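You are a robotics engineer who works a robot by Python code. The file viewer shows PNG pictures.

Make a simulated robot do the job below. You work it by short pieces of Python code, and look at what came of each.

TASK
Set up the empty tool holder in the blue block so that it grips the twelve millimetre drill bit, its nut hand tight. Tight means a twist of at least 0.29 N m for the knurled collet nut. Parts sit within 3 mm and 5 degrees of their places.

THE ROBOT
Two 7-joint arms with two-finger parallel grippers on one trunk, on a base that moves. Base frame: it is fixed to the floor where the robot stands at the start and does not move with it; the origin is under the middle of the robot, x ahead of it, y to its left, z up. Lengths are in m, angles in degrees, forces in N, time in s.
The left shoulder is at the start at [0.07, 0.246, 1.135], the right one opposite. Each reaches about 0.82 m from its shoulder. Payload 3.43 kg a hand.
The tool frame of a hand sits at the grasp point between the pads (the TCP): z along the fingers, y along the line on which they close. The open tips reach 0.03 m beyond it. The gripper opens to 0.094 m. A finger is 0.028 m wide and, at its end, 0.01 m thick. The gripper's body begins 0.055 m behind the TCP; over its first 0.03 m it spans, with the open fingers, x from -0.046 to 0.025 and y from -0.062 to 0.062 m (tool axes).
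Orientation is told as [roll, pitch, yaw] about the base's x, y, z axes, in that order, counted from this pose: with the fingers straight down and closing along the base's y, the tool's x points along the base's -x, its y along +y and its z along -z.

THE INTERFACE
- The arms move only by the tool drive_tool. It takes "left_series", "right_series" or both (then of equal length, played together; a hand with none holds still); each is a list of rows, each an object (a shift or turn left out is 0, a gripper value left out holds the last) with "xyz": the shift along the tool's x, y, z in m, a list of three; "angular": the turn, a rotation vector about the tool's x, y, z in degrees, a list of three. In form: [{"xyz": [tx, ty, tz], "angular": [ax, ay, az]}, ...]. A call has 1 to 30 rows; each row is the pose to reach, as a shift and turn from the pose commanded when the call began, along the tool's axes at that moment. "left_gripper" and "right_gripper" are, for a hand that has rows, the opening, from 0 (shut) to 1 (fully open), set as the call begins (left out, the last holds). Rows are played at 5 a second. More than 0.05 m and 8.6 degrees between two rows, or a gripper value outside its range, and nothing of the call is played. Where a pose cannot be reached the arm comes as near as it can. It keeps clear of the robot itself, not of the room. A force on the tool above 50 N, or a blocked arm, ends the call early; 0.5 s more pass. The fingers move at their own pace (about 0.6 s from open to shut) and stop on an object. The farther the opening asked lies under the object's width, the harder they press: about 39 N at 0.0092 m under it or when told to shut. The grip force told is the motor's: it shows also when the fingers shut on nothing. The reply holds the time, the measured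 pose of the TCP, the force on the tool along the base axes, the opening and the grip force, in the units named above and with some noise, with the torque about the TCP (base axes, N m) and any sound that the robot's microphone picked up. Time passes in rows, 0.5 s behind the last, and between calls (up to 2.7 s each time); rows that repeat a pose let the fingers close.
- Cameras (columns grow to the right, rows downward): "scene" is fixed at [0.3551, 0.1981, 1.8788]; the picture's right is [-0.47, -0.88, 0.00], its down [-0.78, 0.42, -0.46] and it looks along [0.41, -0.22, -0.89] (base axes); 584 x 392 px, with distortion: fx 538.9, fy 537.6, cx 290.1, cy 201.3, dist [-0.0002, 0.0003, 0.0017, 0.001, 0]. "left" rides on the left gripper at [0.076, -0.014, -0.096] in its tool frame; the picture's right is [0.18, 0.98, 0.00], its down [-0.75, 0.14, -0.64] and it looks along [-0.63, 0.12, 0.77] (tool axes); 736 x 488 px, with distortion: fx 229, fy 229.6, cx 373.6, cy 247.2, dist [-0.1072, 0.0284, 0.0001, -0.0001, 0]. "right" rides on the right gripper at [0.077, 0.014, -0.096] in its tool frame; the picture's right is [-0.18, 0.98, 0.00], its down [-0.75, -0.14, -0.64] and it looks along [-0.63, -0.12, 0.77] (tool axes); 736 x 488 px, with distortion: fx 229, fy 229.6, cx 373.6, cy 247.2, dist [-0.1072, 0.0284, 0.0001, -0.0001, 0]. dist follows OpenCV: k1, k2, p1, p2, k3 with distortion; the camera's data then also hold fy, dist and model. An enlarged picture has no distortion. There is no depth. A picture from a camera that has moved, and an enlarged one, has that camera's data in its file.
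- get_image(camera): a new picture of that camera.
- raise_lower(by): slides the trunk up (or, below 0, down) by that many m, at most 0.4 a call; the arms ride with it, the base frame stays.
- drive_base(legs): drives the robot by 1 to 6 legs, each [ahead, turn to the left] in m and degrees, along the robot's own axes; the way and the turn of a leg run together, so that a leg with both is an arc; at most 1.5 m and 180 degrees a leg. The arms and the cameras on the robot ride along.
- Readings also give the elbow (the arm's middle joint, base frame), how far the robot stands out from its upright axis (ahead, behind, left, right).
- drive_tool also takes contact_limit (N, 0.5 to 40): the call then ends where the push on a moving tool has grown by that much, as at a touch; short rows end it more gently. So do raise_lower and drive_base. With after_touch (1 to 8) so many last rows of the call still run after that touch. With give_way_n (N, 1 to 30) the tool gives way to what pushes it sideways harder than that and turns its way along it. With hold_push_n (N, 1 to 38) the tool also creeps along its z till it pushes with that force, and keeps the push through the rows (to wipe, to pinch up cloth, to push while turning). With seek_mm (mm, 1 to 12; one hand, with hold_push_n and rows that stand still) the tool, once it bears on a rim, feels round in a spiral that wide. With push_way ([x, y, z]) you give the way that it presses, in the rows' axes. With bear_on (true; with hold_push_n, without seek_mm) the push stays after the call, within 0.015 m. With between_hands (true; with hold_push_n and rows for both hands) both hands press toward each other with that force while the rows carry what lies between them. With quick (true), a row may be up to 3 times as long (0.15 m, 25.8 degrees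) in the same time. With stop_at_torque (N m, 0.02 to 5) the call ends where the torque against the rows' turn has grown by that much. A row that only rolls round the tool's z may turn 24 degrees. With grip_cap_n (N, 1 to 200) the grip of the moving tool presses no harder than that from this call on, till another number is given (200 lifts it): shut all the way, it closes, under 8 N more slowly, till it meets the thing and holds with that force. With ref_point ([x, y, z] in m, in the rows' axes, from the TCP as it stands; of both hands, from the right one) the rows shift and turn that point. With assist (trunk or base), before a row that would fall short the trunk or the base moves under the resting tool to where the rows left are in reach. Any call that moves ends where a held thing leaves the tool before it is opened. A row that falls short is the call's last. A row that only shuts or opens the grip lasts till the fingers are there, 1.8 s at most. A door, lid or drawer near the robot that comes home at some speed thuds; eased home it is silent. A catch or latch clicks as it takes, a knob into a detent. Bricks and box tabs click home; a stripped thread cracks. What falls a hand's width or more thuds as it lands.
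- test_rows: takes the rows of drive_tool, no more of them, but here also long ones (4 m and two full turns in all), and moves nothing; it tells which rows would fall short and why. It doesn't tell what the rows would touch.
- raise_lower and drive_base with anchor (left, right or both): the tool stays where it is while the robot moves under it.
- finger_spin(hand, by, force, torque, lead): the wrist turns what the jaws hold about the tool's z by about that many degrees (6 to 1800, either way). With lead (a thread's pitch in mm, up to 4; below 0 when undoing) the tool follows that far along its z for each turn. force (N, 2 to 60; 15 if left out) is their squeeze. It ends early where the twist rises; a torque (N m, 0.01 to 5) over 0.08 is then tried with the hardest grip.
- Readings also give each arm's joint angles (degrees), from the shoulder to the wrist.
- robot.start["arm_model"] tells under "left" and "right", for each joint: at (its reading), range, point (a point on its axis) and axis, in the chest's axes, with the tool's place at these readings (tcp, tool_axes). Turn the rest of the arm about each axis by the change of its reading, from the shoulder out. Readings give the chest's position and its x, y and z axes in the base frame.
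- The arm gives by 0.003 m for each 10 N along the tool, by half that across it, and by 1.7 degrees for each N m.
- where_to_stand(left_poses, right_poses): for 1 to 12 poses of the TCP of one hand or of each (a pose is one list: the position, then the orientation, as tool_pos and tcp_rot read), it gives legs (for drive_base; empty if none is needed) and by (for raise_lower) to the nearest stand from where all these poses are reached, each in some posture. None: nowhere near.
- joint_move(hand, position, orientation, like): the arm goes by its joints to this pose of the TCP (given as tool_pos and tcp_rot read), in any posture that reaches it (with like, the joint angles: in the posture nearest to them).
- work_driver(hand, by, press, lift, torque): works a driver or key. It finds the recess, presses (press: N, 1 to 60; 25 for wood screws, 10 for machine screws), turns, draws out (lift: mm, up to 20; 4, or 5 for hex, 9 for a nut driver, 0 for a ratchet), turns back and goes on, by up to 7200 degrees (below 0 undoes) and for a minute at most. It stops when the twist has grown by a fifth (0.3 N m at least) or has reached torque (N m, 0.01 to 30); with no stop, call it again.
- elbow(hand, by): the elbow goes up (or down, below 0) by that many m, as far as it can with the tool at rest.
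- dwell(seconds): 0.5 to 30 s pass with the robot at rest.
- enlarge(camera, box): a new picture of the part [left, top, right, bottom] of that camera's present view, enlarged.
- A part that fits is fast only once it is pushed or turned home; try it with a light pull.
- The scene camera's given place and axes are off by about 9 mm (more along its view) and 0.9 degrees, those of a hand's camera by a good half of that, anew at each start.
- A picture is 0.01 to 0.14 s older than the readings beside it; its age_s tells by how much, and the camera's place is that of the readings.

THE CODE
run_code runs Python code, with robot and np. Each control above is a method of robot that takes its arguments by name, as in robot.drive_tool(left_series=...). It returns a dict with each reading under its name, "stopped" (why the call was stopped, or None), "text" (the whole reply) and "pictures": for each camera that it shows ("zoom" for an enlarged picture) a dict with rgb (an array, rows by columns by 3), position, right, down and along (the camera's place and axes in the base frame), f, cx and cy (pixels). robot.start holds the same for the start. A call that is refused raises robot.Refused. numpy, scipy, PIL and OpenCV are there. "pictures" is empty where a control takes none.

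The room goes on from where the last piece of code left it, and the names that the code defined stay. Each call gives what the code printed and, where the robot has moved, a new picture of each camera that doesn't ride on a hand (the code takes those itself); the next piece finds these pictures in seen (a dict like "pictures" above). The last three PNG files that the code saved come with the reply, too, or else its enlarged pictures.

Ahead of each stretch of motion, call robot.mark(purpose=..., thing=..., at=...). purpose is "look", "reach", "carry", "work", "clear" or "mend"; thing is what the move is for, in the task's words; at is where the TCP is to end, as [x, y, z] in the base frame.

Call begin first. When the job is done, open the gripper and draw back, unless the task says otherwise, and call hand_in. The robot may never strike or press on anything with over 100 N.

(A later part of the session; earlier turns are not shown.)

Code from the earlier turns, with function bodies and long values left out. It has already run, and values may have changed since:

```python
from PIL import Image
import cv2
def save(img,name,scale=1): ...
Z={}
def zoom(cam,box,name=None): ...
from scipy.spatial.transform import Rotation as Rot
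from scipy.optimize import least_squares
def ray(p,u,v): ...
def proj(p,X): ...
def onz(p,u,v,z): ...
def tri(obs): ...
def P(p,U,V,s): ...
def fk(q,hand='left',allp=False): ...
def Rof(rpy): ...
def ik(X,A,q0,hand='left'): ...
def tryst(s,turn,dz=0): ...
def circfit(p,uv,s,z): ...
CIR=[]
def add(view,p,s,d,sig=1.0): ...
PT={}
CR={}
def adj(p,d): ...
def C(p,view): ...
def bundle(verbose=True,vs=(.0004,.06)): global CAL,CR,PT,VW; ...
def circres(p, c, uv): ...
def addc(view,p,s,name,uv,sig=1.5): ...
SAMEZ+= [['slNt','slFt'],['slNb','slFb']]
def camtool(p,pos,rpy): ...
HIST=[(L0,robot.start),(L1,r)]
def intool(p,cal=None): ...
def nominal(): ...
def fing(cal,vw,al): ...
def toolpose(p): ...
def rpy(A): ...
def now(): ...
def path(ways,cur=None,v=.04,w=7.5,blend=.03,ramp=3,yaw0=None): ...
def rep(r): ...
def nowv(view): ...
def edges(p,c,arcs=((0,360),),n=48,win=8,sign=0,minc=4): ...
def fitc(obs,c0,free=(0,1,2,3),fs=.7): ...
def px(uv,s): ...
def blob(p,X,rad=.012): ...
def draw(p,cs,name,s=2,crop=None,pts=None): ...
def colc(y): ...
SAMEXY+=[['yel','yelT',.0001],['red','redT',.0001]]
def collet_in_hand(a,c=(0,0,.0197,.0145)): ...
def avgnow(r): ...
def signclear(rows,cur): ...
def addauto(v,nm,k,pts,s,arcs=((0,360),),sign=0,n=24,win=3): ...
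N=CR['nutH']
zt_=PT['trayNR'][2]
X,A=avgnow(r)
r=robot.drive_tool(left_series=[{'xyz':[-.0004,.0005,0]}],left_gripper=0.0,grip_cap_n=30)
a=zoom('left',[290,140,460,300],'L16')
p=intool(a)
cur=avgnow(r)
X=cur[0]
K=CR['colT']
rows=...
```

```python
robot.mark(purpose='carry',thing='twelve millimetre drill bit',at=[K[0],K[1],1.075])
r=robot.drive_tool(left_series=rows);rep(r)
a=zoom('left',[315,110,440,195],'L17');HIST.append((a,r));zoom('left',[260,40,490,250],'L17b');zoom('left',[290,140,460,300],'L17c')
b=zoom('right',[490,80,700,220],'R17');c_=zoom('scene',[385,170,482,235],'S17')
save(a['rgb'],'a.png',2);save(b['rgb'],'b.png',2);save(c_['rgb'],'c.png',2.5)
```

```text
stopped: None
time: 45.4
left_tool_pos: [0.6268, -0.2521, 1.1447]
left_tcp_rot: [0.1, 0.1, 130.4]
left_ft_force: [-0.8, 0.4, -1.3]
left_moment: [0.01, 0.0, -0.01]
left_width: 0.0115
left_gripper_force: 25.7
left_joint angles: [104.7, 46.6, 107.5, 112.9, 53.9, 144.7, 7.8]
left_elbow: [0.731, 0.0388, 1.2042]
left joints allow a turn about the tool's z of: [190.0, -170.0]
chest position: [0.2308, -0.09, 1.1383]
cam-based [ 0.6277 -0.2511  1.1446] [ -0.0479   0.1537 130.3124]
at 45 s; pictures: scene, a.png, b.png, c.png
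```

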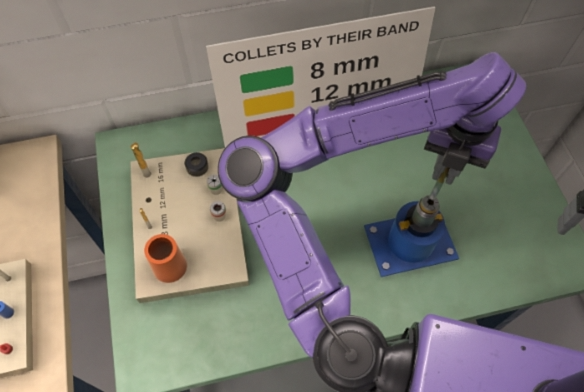

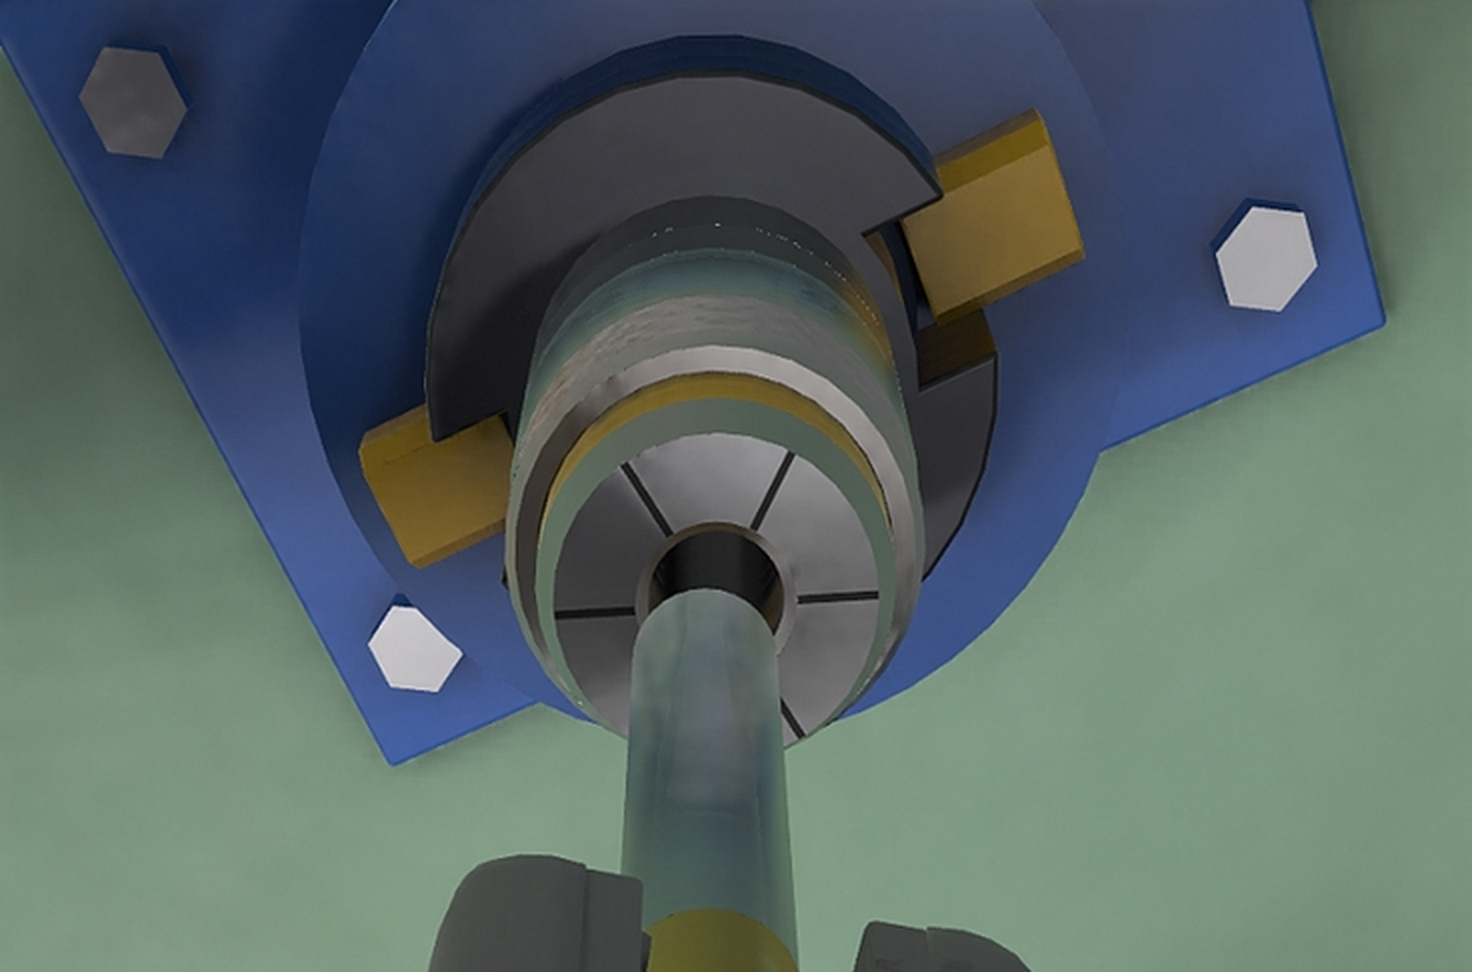

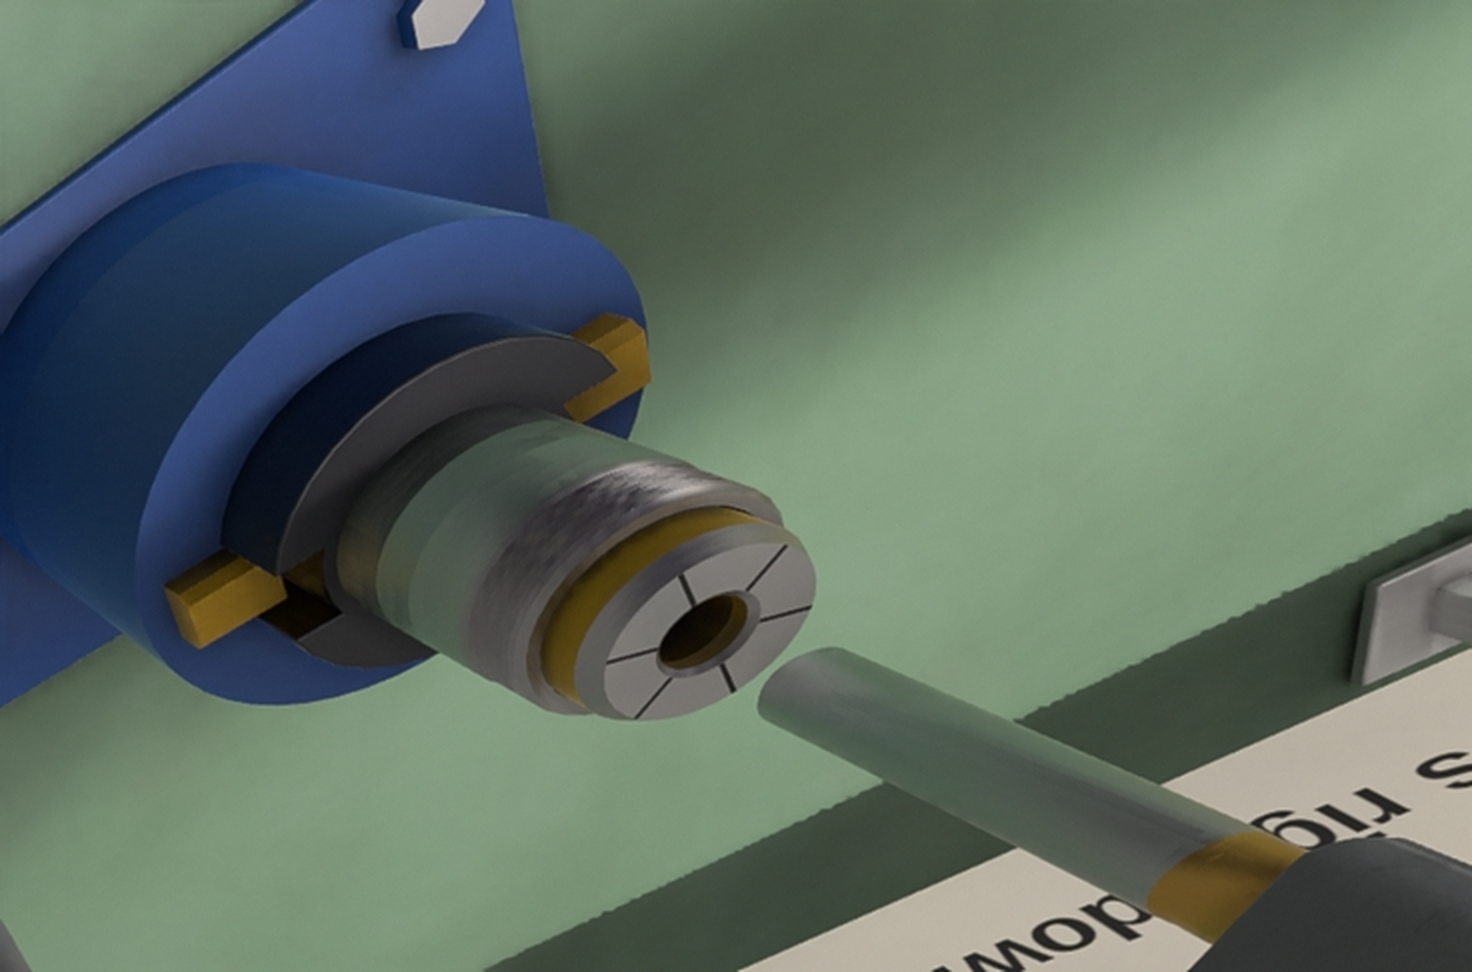

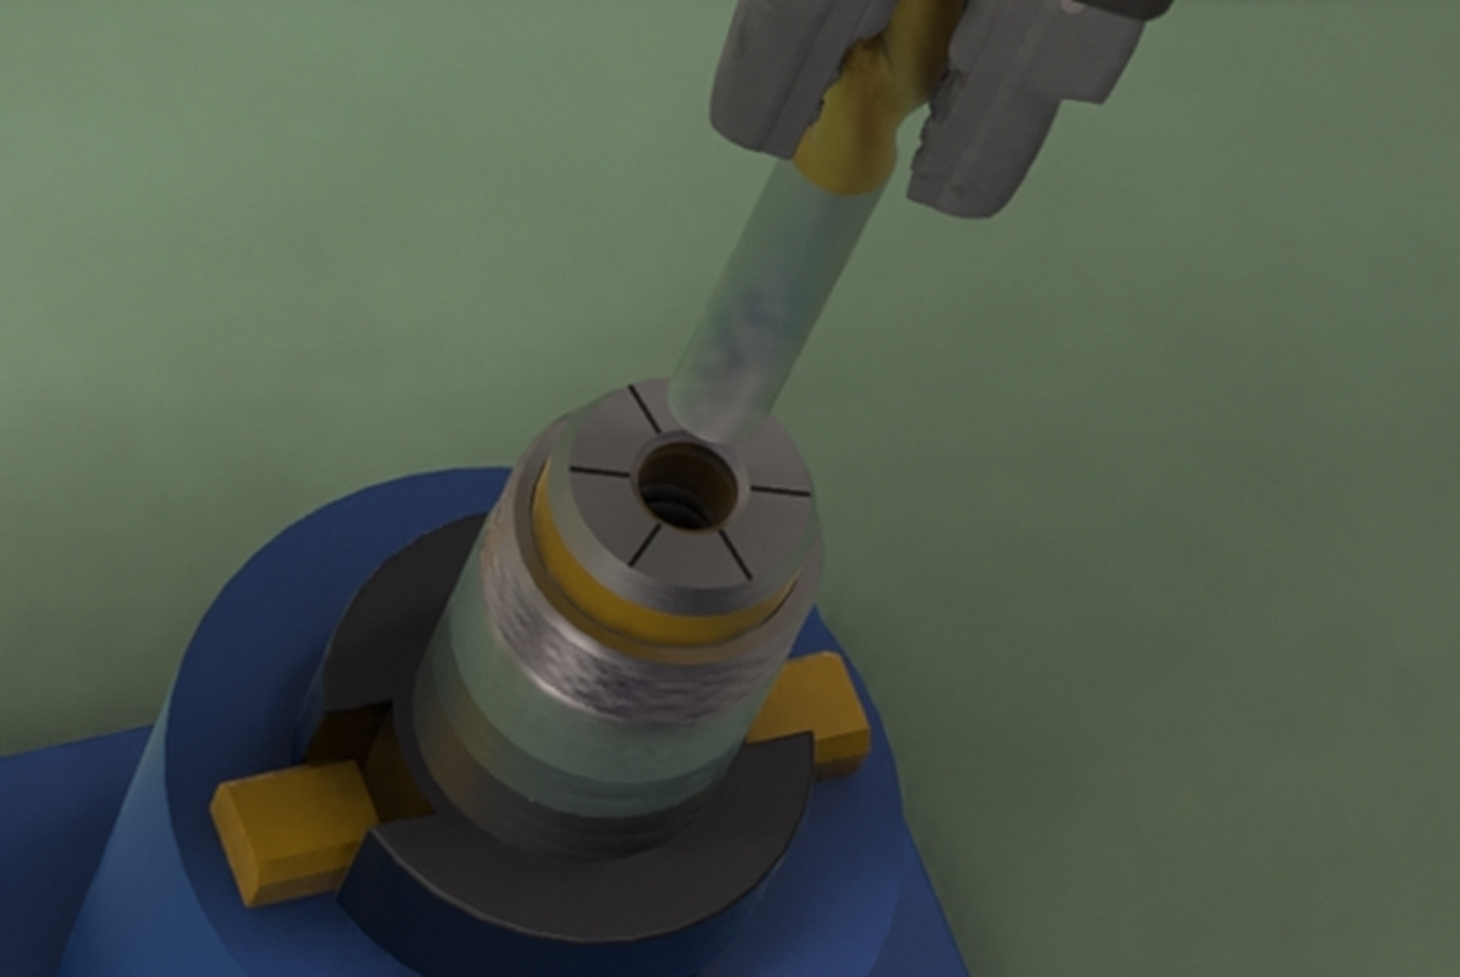

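```python
p=C(Z['L17b'],'L17')
add('L17',Z['L17b'],1,{k:blob(p,PT[k])[0] for k in ('boltNR','boltFR','boltFL')},.7)
addauto('L17','L17','colT',[(555,615),(624,463),(716,433),(794,454),(879,595),(803,737)],2,arcs=((-170,70),))
addauto('L17','L17b','blk',None,2,arcs=((-150,50),),win=5)
addauto('R17','R17','colT',[(606,663),(681,573),(785,545),(812,606),(735,693),(635,718)],2,arcs=((120,300),),sign=-1)
addauto('R17','R17','blk',None,2,arcs=((115,235),(275,320)),win=5)
bundle(False,vs=(.0007,.07));X,A=nowv('L17');print(X,rpy(A))
pl,pr,ps=C(Z['L17'],'L17'),C(Z['R17'],'R17'),C(Z['S17'],'S')
c_=fitc([(pl,px([(636,642),(662,602),(708,588),(750,606),(774,645)],2)),(pr,px([(758,705),(768,678),(800,655),(832,647)],2)),(ps,px([(669,395),(683,428),(718,444),(752,433)],2.5))],[.626,-.251,1.04,.006],(0,1,2));print(c_)
K=CR['colT'];print('off',c_[0][:3]-K[:3],'in tool',A.T@(c_[0][:3]-X))
# axis from the silhouettes
sil=[(pl,[(630,700),(622,860),(779,700),(797,940)],2),(pr,[(880,663),(1220,820),(800,742),(1130,903)],2),(ps,[(690,335),(770,177),(780,392),(872,207)],2.5)]
def f(x):
    o0=np.array([x[0],x[1],c_[0][2]]);ax=np.array([x[2],x[3],1]);out=[]
    for p,uv,s in sil:
        for u,v in uv:
            o,d=ray(*P(p,u,v,s));n=np.cross(d,ax);out.append((abs((o-o0)@n)/np.linalg.norm(n)-.006)*1000)
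    return out
s=least_squares(f,[*c_[0][:2],0,0],x_scale=.001);print(s.x[:2]-K[:2],np.degrees(s.x[2:]),np.round(s.fun,2))
print('bore',circfit(ps,[(637,485),(686,443),(738,490),(690,531)],2.5,K[2]-.002),circfit(pl,[(635,607),(716,521),(797,600)],2,K[2]))
```

```text
L17 colT (array([ 0.6253, -0.2502,  1.0211,  0.0145]), 0.15, 16)
L17 blk (array([ 0.6259, -0.2505,  0.934 ,  0.0479]), 0.12, 12)
R17 colT (array([ 0.6251, -0.2513,  1.0211,  0.0145]), 0.1, 12)
R17 blk (array([ 0.6254, -0.2519,  0.934 ,  0.0478]), 0.03, 11)
rms 0.6028257320898849
S [ 8.0284  3.5916 -6.7034] [0.6282 0.3928 0.1252] sd [1.45 1.29 1.14] [0.07 0.08 0.06]
L [-1.1205  3.1616  2.4   ] [-0.0096  0.0262 -0.1978] sd [0.29 0.41 0.75] [0.06 0.06 0.06]
R [ 7.7394 -0.5979  4.093 ] [-0.1537  0.3789  0.0346] sd [0.78 0.85 0.82] [0.07 0.1  0.08]
bh [ 0.6256 -0.2514  0.934   0.0236] [0.38 0.4  0.84 0.06]
blk [ 0.6256 -0.2513  0.934   0.0479] [0.38 0.4  0.84 0.07]
colT [ 0.6251 -0.2509  1.0211  0.0145] [0.38 0.4  0.83 0.05]
hIn [0.8003 0.216  1.0367 0.0164] [0.44 0.49 0.83 0.08]
hM [ 0.6251 -0.2509  1.0092  0.0164] [0.38 0.4  0.85 0.05]
nutH [0.9893 0.0737 0.8949 0.0109] [0.52 0.51 0.87 0.04]
redT [0.8556 0.0816 0.9102 0.0145] [0.44 0.44 0.86 0.09]
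yelT [0.7966 0.0897 0.9102 0.0145] [0.38 0.4  0.85 0.05]
[ 0.6276 -0.2518  1.1445] [ -0.0105   0.1602 130.3189]
(array([ 0.627 , -0.251 ,  1.0391,  0.006 ]), 0.34, 13)
off [ 0.0018 -0.0001  0.018 ] in tool [-0.0013 -0.      0.1054]
[ 0.0019 -0.0002] [ 0.0814 -0.1276] [ 0.01 -0.03 -0.11 -0.04  0.28 -0.42  0.32 -0.4   0.07 -0.24  0.11 -0.18]
bore (array([ 0.6254, -0.2514]), np.float64(0.0121), np.float64(2e-05)) (array([ 0.6251, -0.251 ]), np.float64(0.0144), np.float64(0.0))
at 45 s; pictures: none, as the robot has not moved
```

```python
def shift(dw,n,A,dang=(0,0,0)):
    k=np.arange(1,n+1)/n;k=k*k*(3-2*k)
    return [{'xyz':(A.T@np.array(dw)*a).tolist(),'angular':(A.T@np.array(dang,float)*a).tolist()} for a in k]
r=robot.drive_tool(left_series=shift([-.0018,.0001,-.0145],4,A));rep(r)
a=zoom('left',[315,110,440,195],'L18');HIST.append((a,r));b=zoom('right',[490,80,700,220],'R18');c2=zoom('scene',[385,170,482,235],'S18')
save(a['rgb'],'a.png',2);save(b['rgb'],'b.png',2);save(c2['rgb'],'c.png',2.5)
```

```text
stopped: None
time: 46.6
left_tool_pos: [0.6247, -0.2526, 1.1293]
left_tcp_rot: [0.1, 0.1, 130.4]
left_ft_force: [-0.2, 0.7, -0.8]
left_moment: [0.0, 0.01, 0.0]
left_width: 0.0115
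left_gripper_force: 25.7
left_joint angles: [102.3, 47.1, 108.0, 114.7, 53.7, 143.0, 9.7]
left_elbow: [0.7327, 0.0402, 1.1928]
left joints allow a turn about the tool's z of: [190.0, -170.0]
chest position: [0.2308, -0.0902, 1.1383]
cam-based [ 0.6256 -0.2521  1.1306] [  0.0054   0.0636 130.2934]
at 47 s; pictures: scene, a.png, b.png, c.png
```

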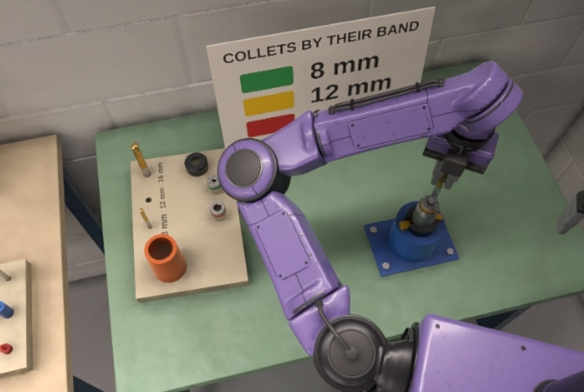

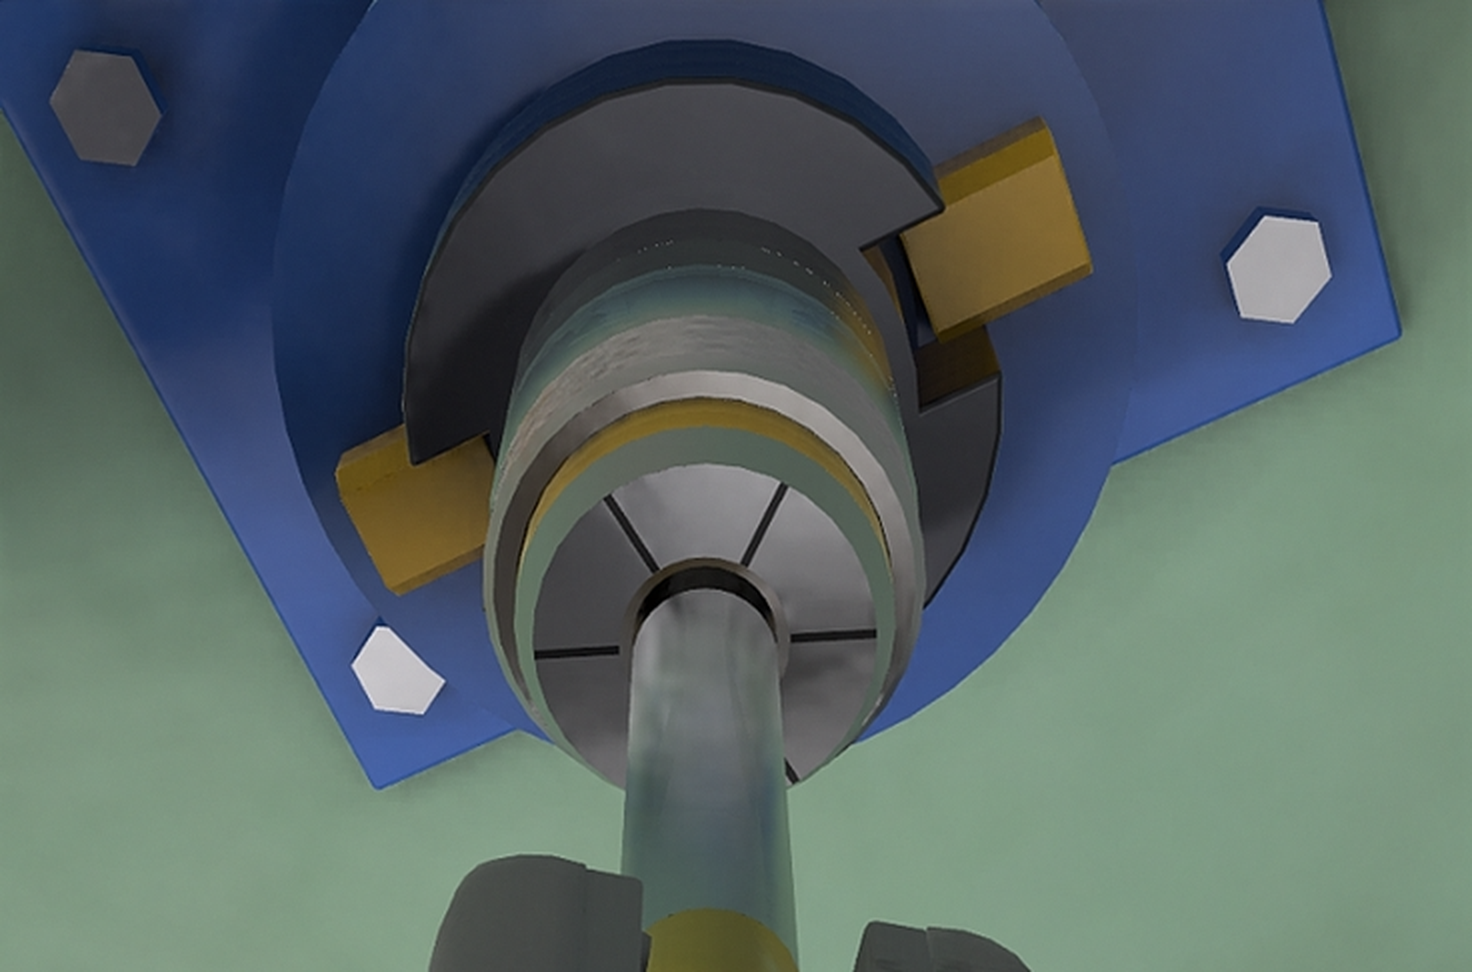

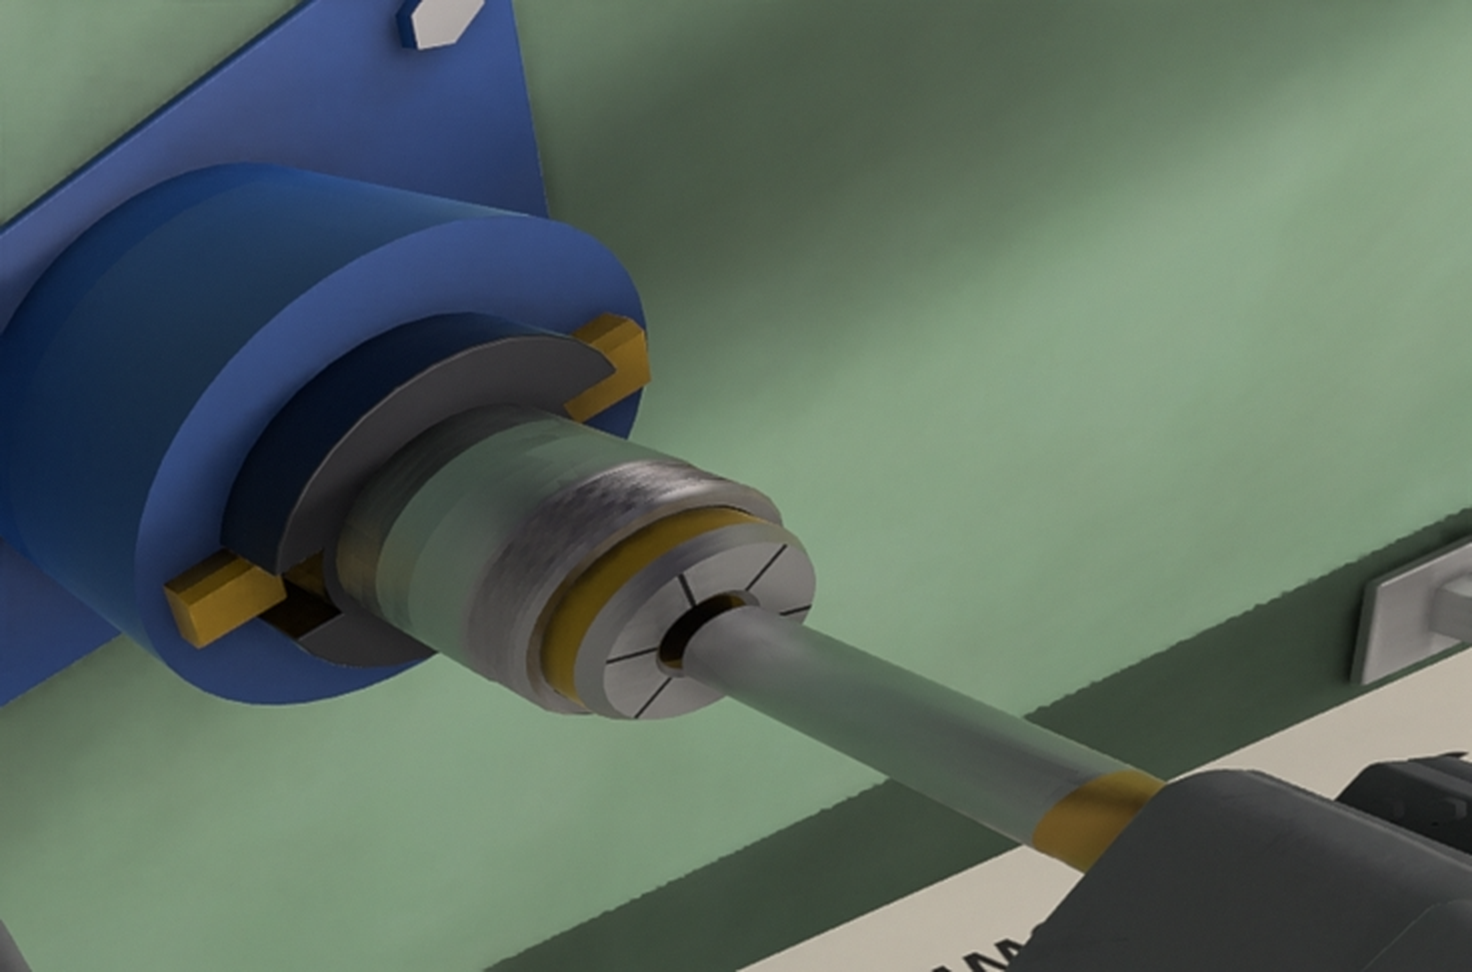

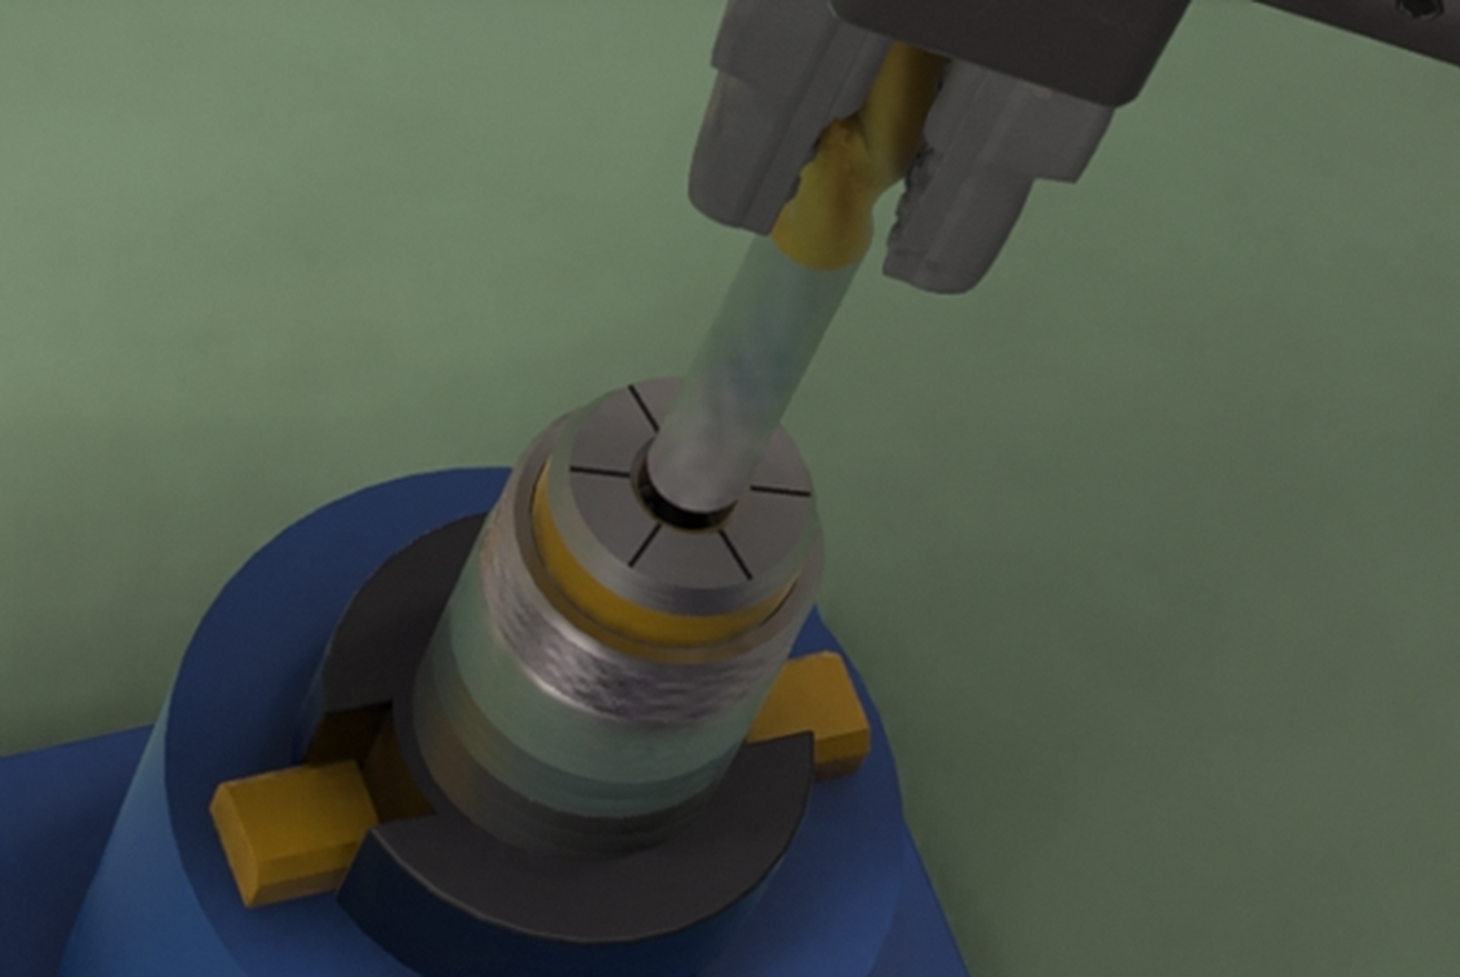

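```python
zs=[.002,.004,.006,.009]+list(np.arange(.013,.054,.005))+[.056,.058,.060,.062]
r=robot.drive_tool(left_series=[{'xyz':[0,0,float(z)]} for z in zs],contact_limit=9);rep(r)
a=zoom('left',[290,140,460,300],'L19');HIST.append((a,r));b=zoom('right',[490,80,700,220],'R19')
save(a['rgb'],'a.png',2);save(b['rgb'],'b.png',2)
```

```text
stopped: stopped in row 17 (left hand): the force on the tool changed by as much as was asked; the commanded pose now lies on the row's line, as far along as the tool got
time: 50.4
left_tool_pos: [0.6267, -0.2528, 1.0762]
left_tcp_rot: [0.1, 0.0, 130.3]
left_ft_force: [-0.8, 1.1, -0.9]
left_moment: [0.07, 0.07, -0.02]
left_width: 0.0115
left_gripper_force: 25.8
left_joint angles: [92.7, 49.0, 109.3, 119.6, 50.6, 137.4, 14.2]
left_elbow: [0.7386, 0.0441, 1.1581]
left joints allow a turn about the tool's z of: [190.0, -170.0]
chest position: [0.2305, -0.0898, 1.1384]
stopped in row 17 (left hand): the force on the tool changed by as much as was asked; the commanded pose now lies on the row's line, as far along as the tool got
cam-based [ 0.6252 -0.2535  1.0757] [ -0.0182  -0.0654 130.287 ]
at 50 s; pictures: scene, a.png, b.png
```

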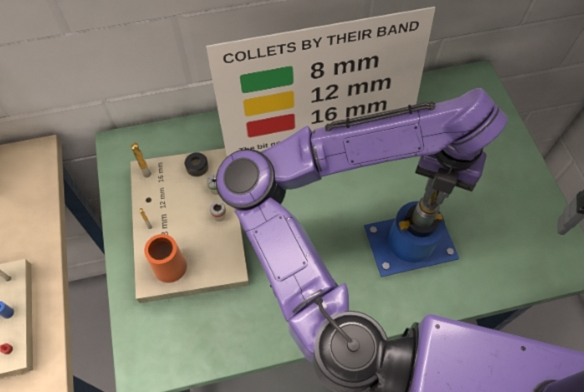

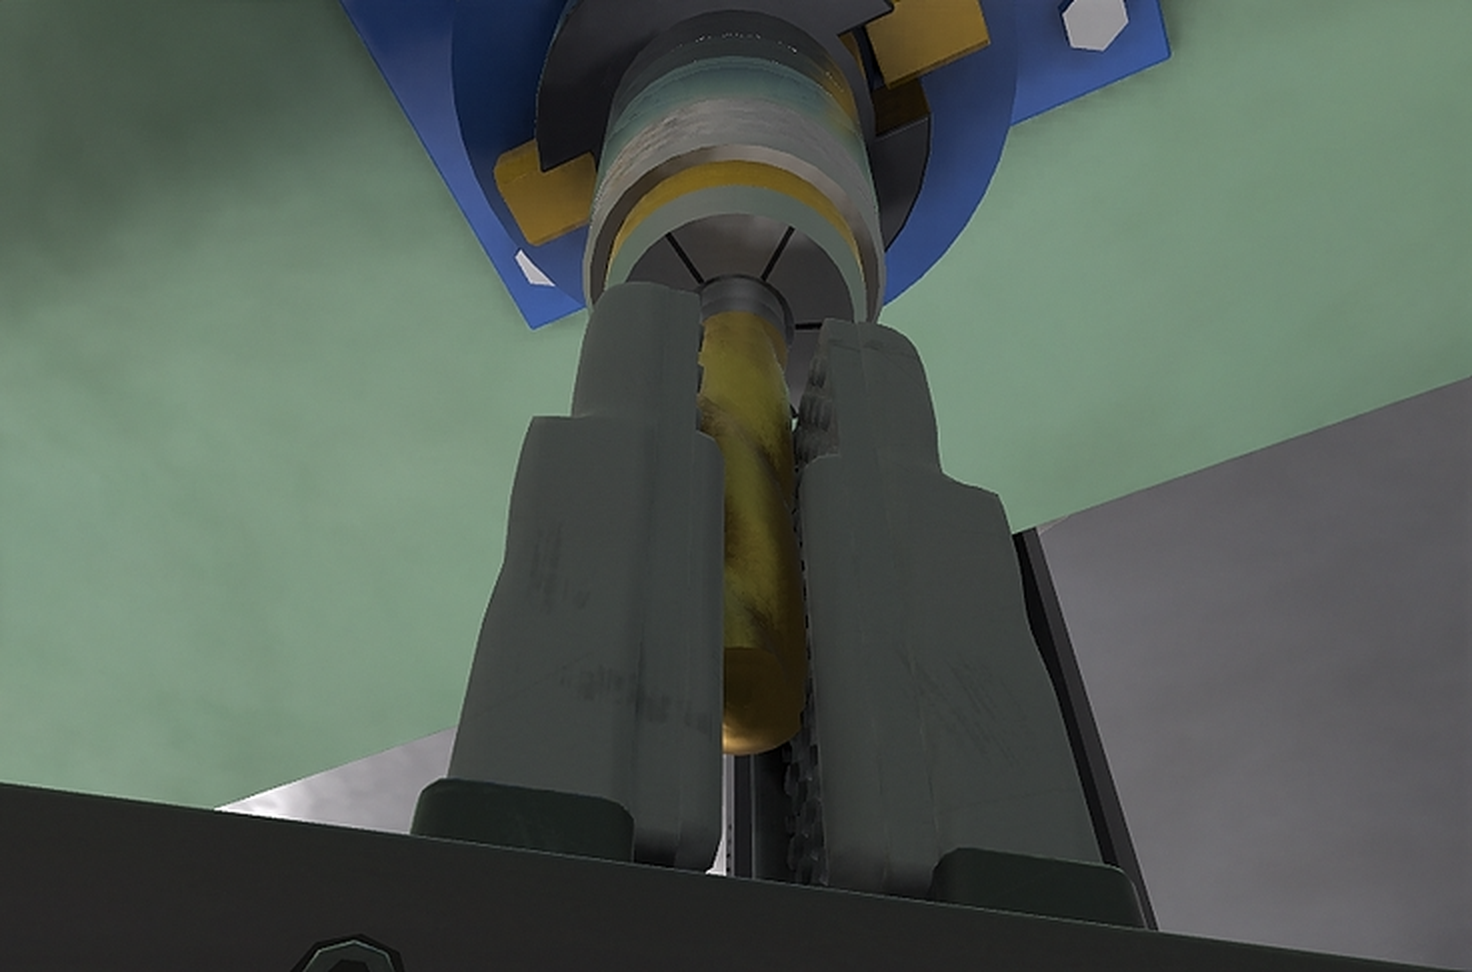

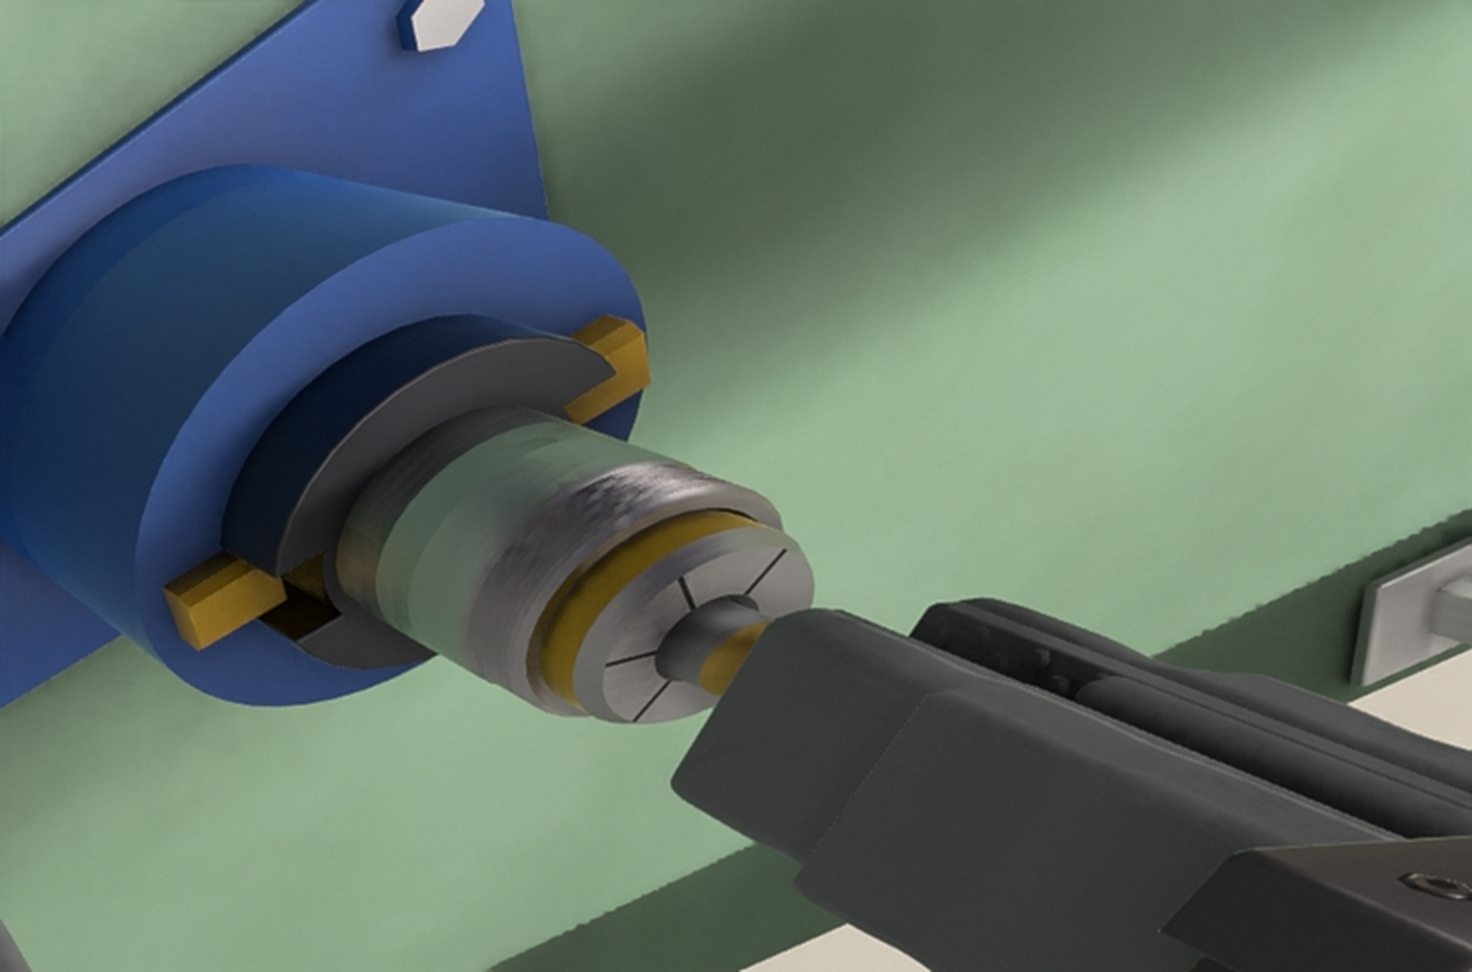

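```python
R19f=robot.get_image(camera='right')['pictures']['right'];X,A=avgnow(r)
def drawtool(p,X,A,name,s):
    im=np.ascontiguousarray(np.array(Image.fromarray(p['rgb']).resize((int(p['rgb'].shape[1]*s),int(p['rgb'].shape[0]*s)),Image.LANCZOS)))
    for z,col in ((-.055,(255,0,0)),(-.085,(0,255,0)),(-.135,(0,255,255))):
        cs=np.array([[-.046,-.062,z],[-.046,.062,z],[.025,.062,z],[.025,-.062,z],[-.046,-.062,z]])
        pts=np.concatenate([np.linspace(cs[i],cs[i+1],12) for i in range(4)]);uv=(proj(p,X+pts@A.T)+.5)*s
        cv2.polylines(im,[uv.astype(np.int32)],False,col,1)
    Image.fromarray(im).save(name)
b=zoom('right',[520,130,736,420],'R19b');drawtool(C(b,'R19'),X,A,'a.png',2)
b=zoom('scene',[380,100,540,215],'S19');drawtool(C(b,'S'),X,A,'b.png',2.5)
drawtool(C(Z['R7'],'R7'),*toolpose(Z['L7']),'c.png',2)
```

```text
at 50 s; pictures: a.png, b.png, c.png
```

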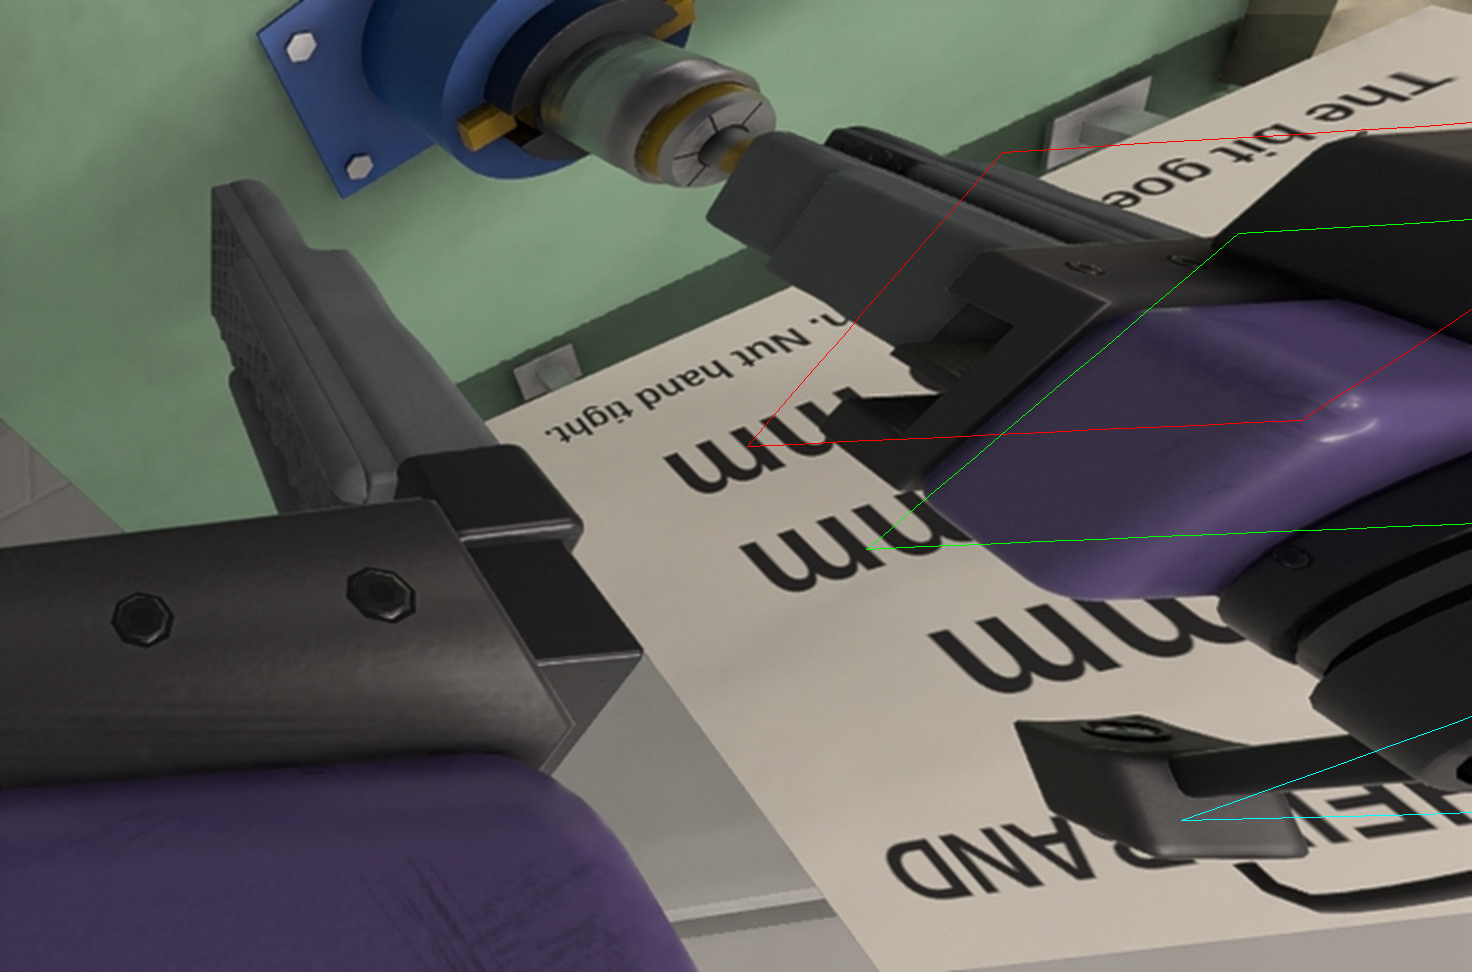

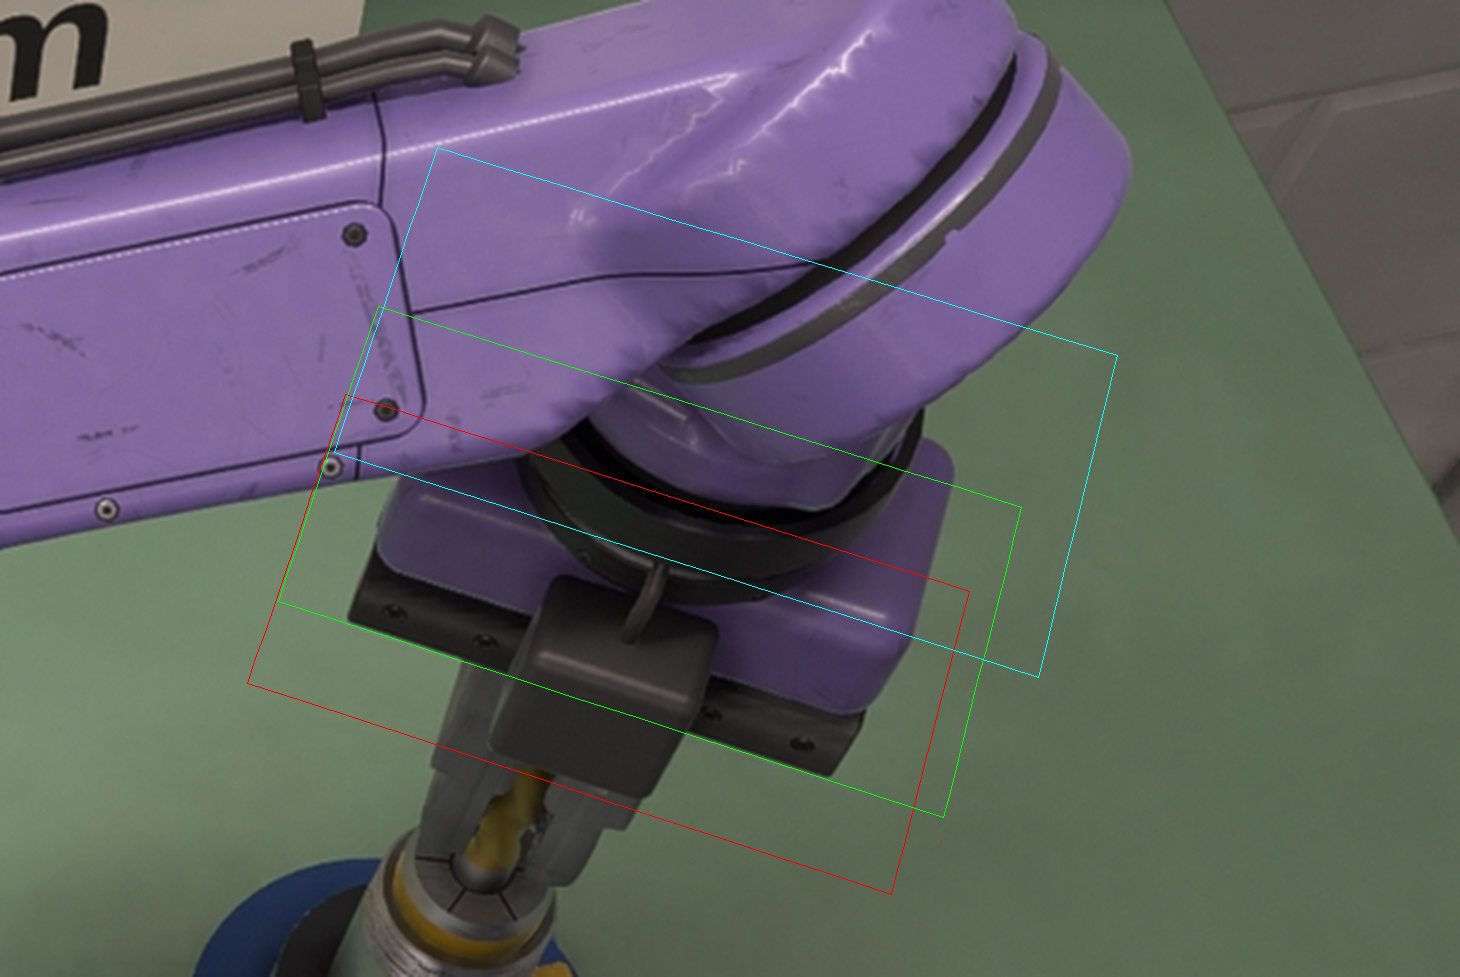

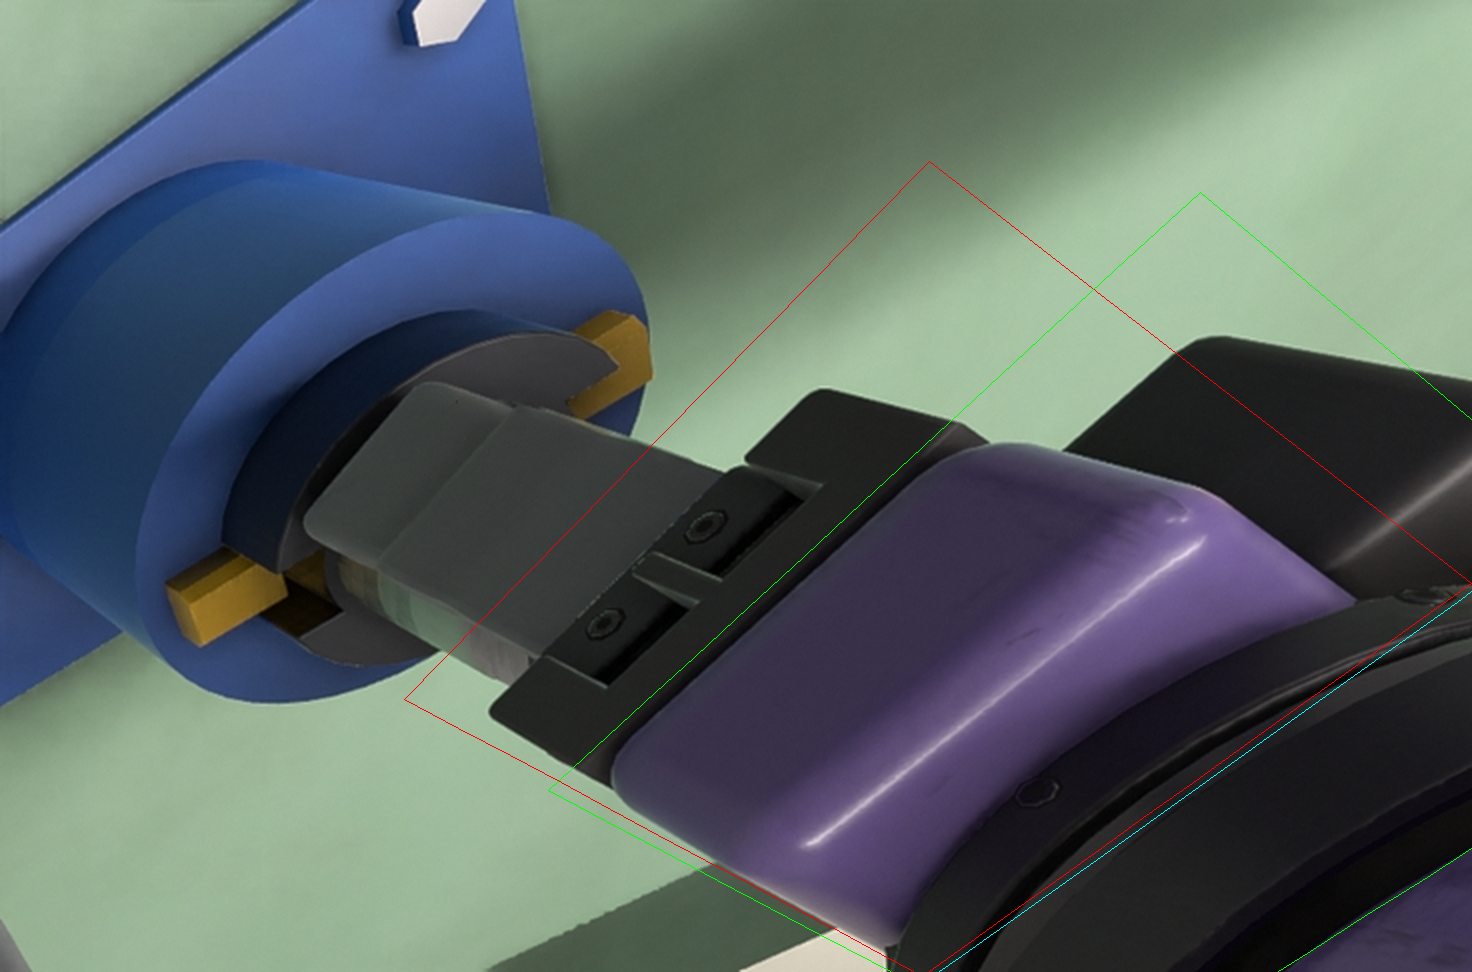

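```python
def boxpts(x0,x1,y0,y1,z0,z1): return np.array([[x,y,z] for x in np.linspace(x0,x1,4) for y in np.linspace(y0,y1,5) for z in np.linspace(z0,z1,3)])
tt=np.linspace(0,2*np.pi,24,endpoint=False)
BODY=np.vstack([boxpts(-.025,.025,-.052,.052,-.11,-.055),boxpts(-.056,-.025,-.016,.016,-.115,-.07),boxpts(.056,.10,-.034,.006,-.13,-.085),boxpts(-.014,.014,-.048,.048,-.055,.03)]+[np.c_[.05*np.cos(tt),.05*np.sin(tt),0*tt+z] for z in (-.16,-.19,-.22)])
from scipy.spatial import cKDTree
a_,b_,c3=[PT[k] for k in ('signBL','signBR','signTL')]
ST=cKDTree(np.array([a_+(b_-a_)*u+(c3-a_)*v for u in np.linspace(0,1,150) for v in np.linspace(0,1,100)]))
def signclear(rows,cur):
    out=[]
    for w in rows:
        X=cur[0]+cur[1]@np.array(w.get('xyz',[0,0,0]));A=cur[1]@Rot.from_rotvec(np.radians(w.get('angular',[0,0,0]))).as_matrix()
        out.append(ST.query(X+BODY@A.T)[0].min())
    return np.round(out,3)
cur=avgnow(r);N=CR['nutH']
rows=path([[cur[0][0],cur[0][1],1.155,135],[0.78,-0.12,1.11,165],[0.87,0.125,1.03,205],[N[0]+.0005,N[1]+.002,0.955,215]],cur=cur,blend=[.02,.1,.07])
t=robot.test_rows(left_series=rows)['text'];sc=signclear(rows,cur);print(len(rows),t,sc)
for w in rows: print(np.round(cur[0]+cur[1]@np.array(w['xyz']),3))
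```

```text
19 every row is in reach [0.195 0.199 0.2   0.176 0.152 0.13  0.113 0.099 0.086 0.078 0.074 0.073 0.094 0.09  0.075 0.052 0.028 0.018 0.02 ]
[ 0.626 -0.253  1.089]
[ 0.626 -0.253  1.116]
[ 0.633 -0.247  1.151]
[ 0.662 -0.222  1.144]
[ 0.692 -0.196  1.136]
[ 0.721 -0.171  1.127]
[ 0.747 -0.143  1.118]
[ 0.77  -0.112  1.108]
[ 0.79  -0.08   1.097]
[ 0.807 -0.046  1.086]
[ 0.82  -0.01   1.074]
[0.833 0.025 1.063]
[0.846 0.061 1.051]
[0.864 0.093 1.036]
[0.894 0.108 1.016]
[0.926 0.102 0.995]
[0.958 0.089 0.975]
[0.979 0.08  0.962]
[0.99  0.076 0.955]
at 50 s; pictures: scene
```

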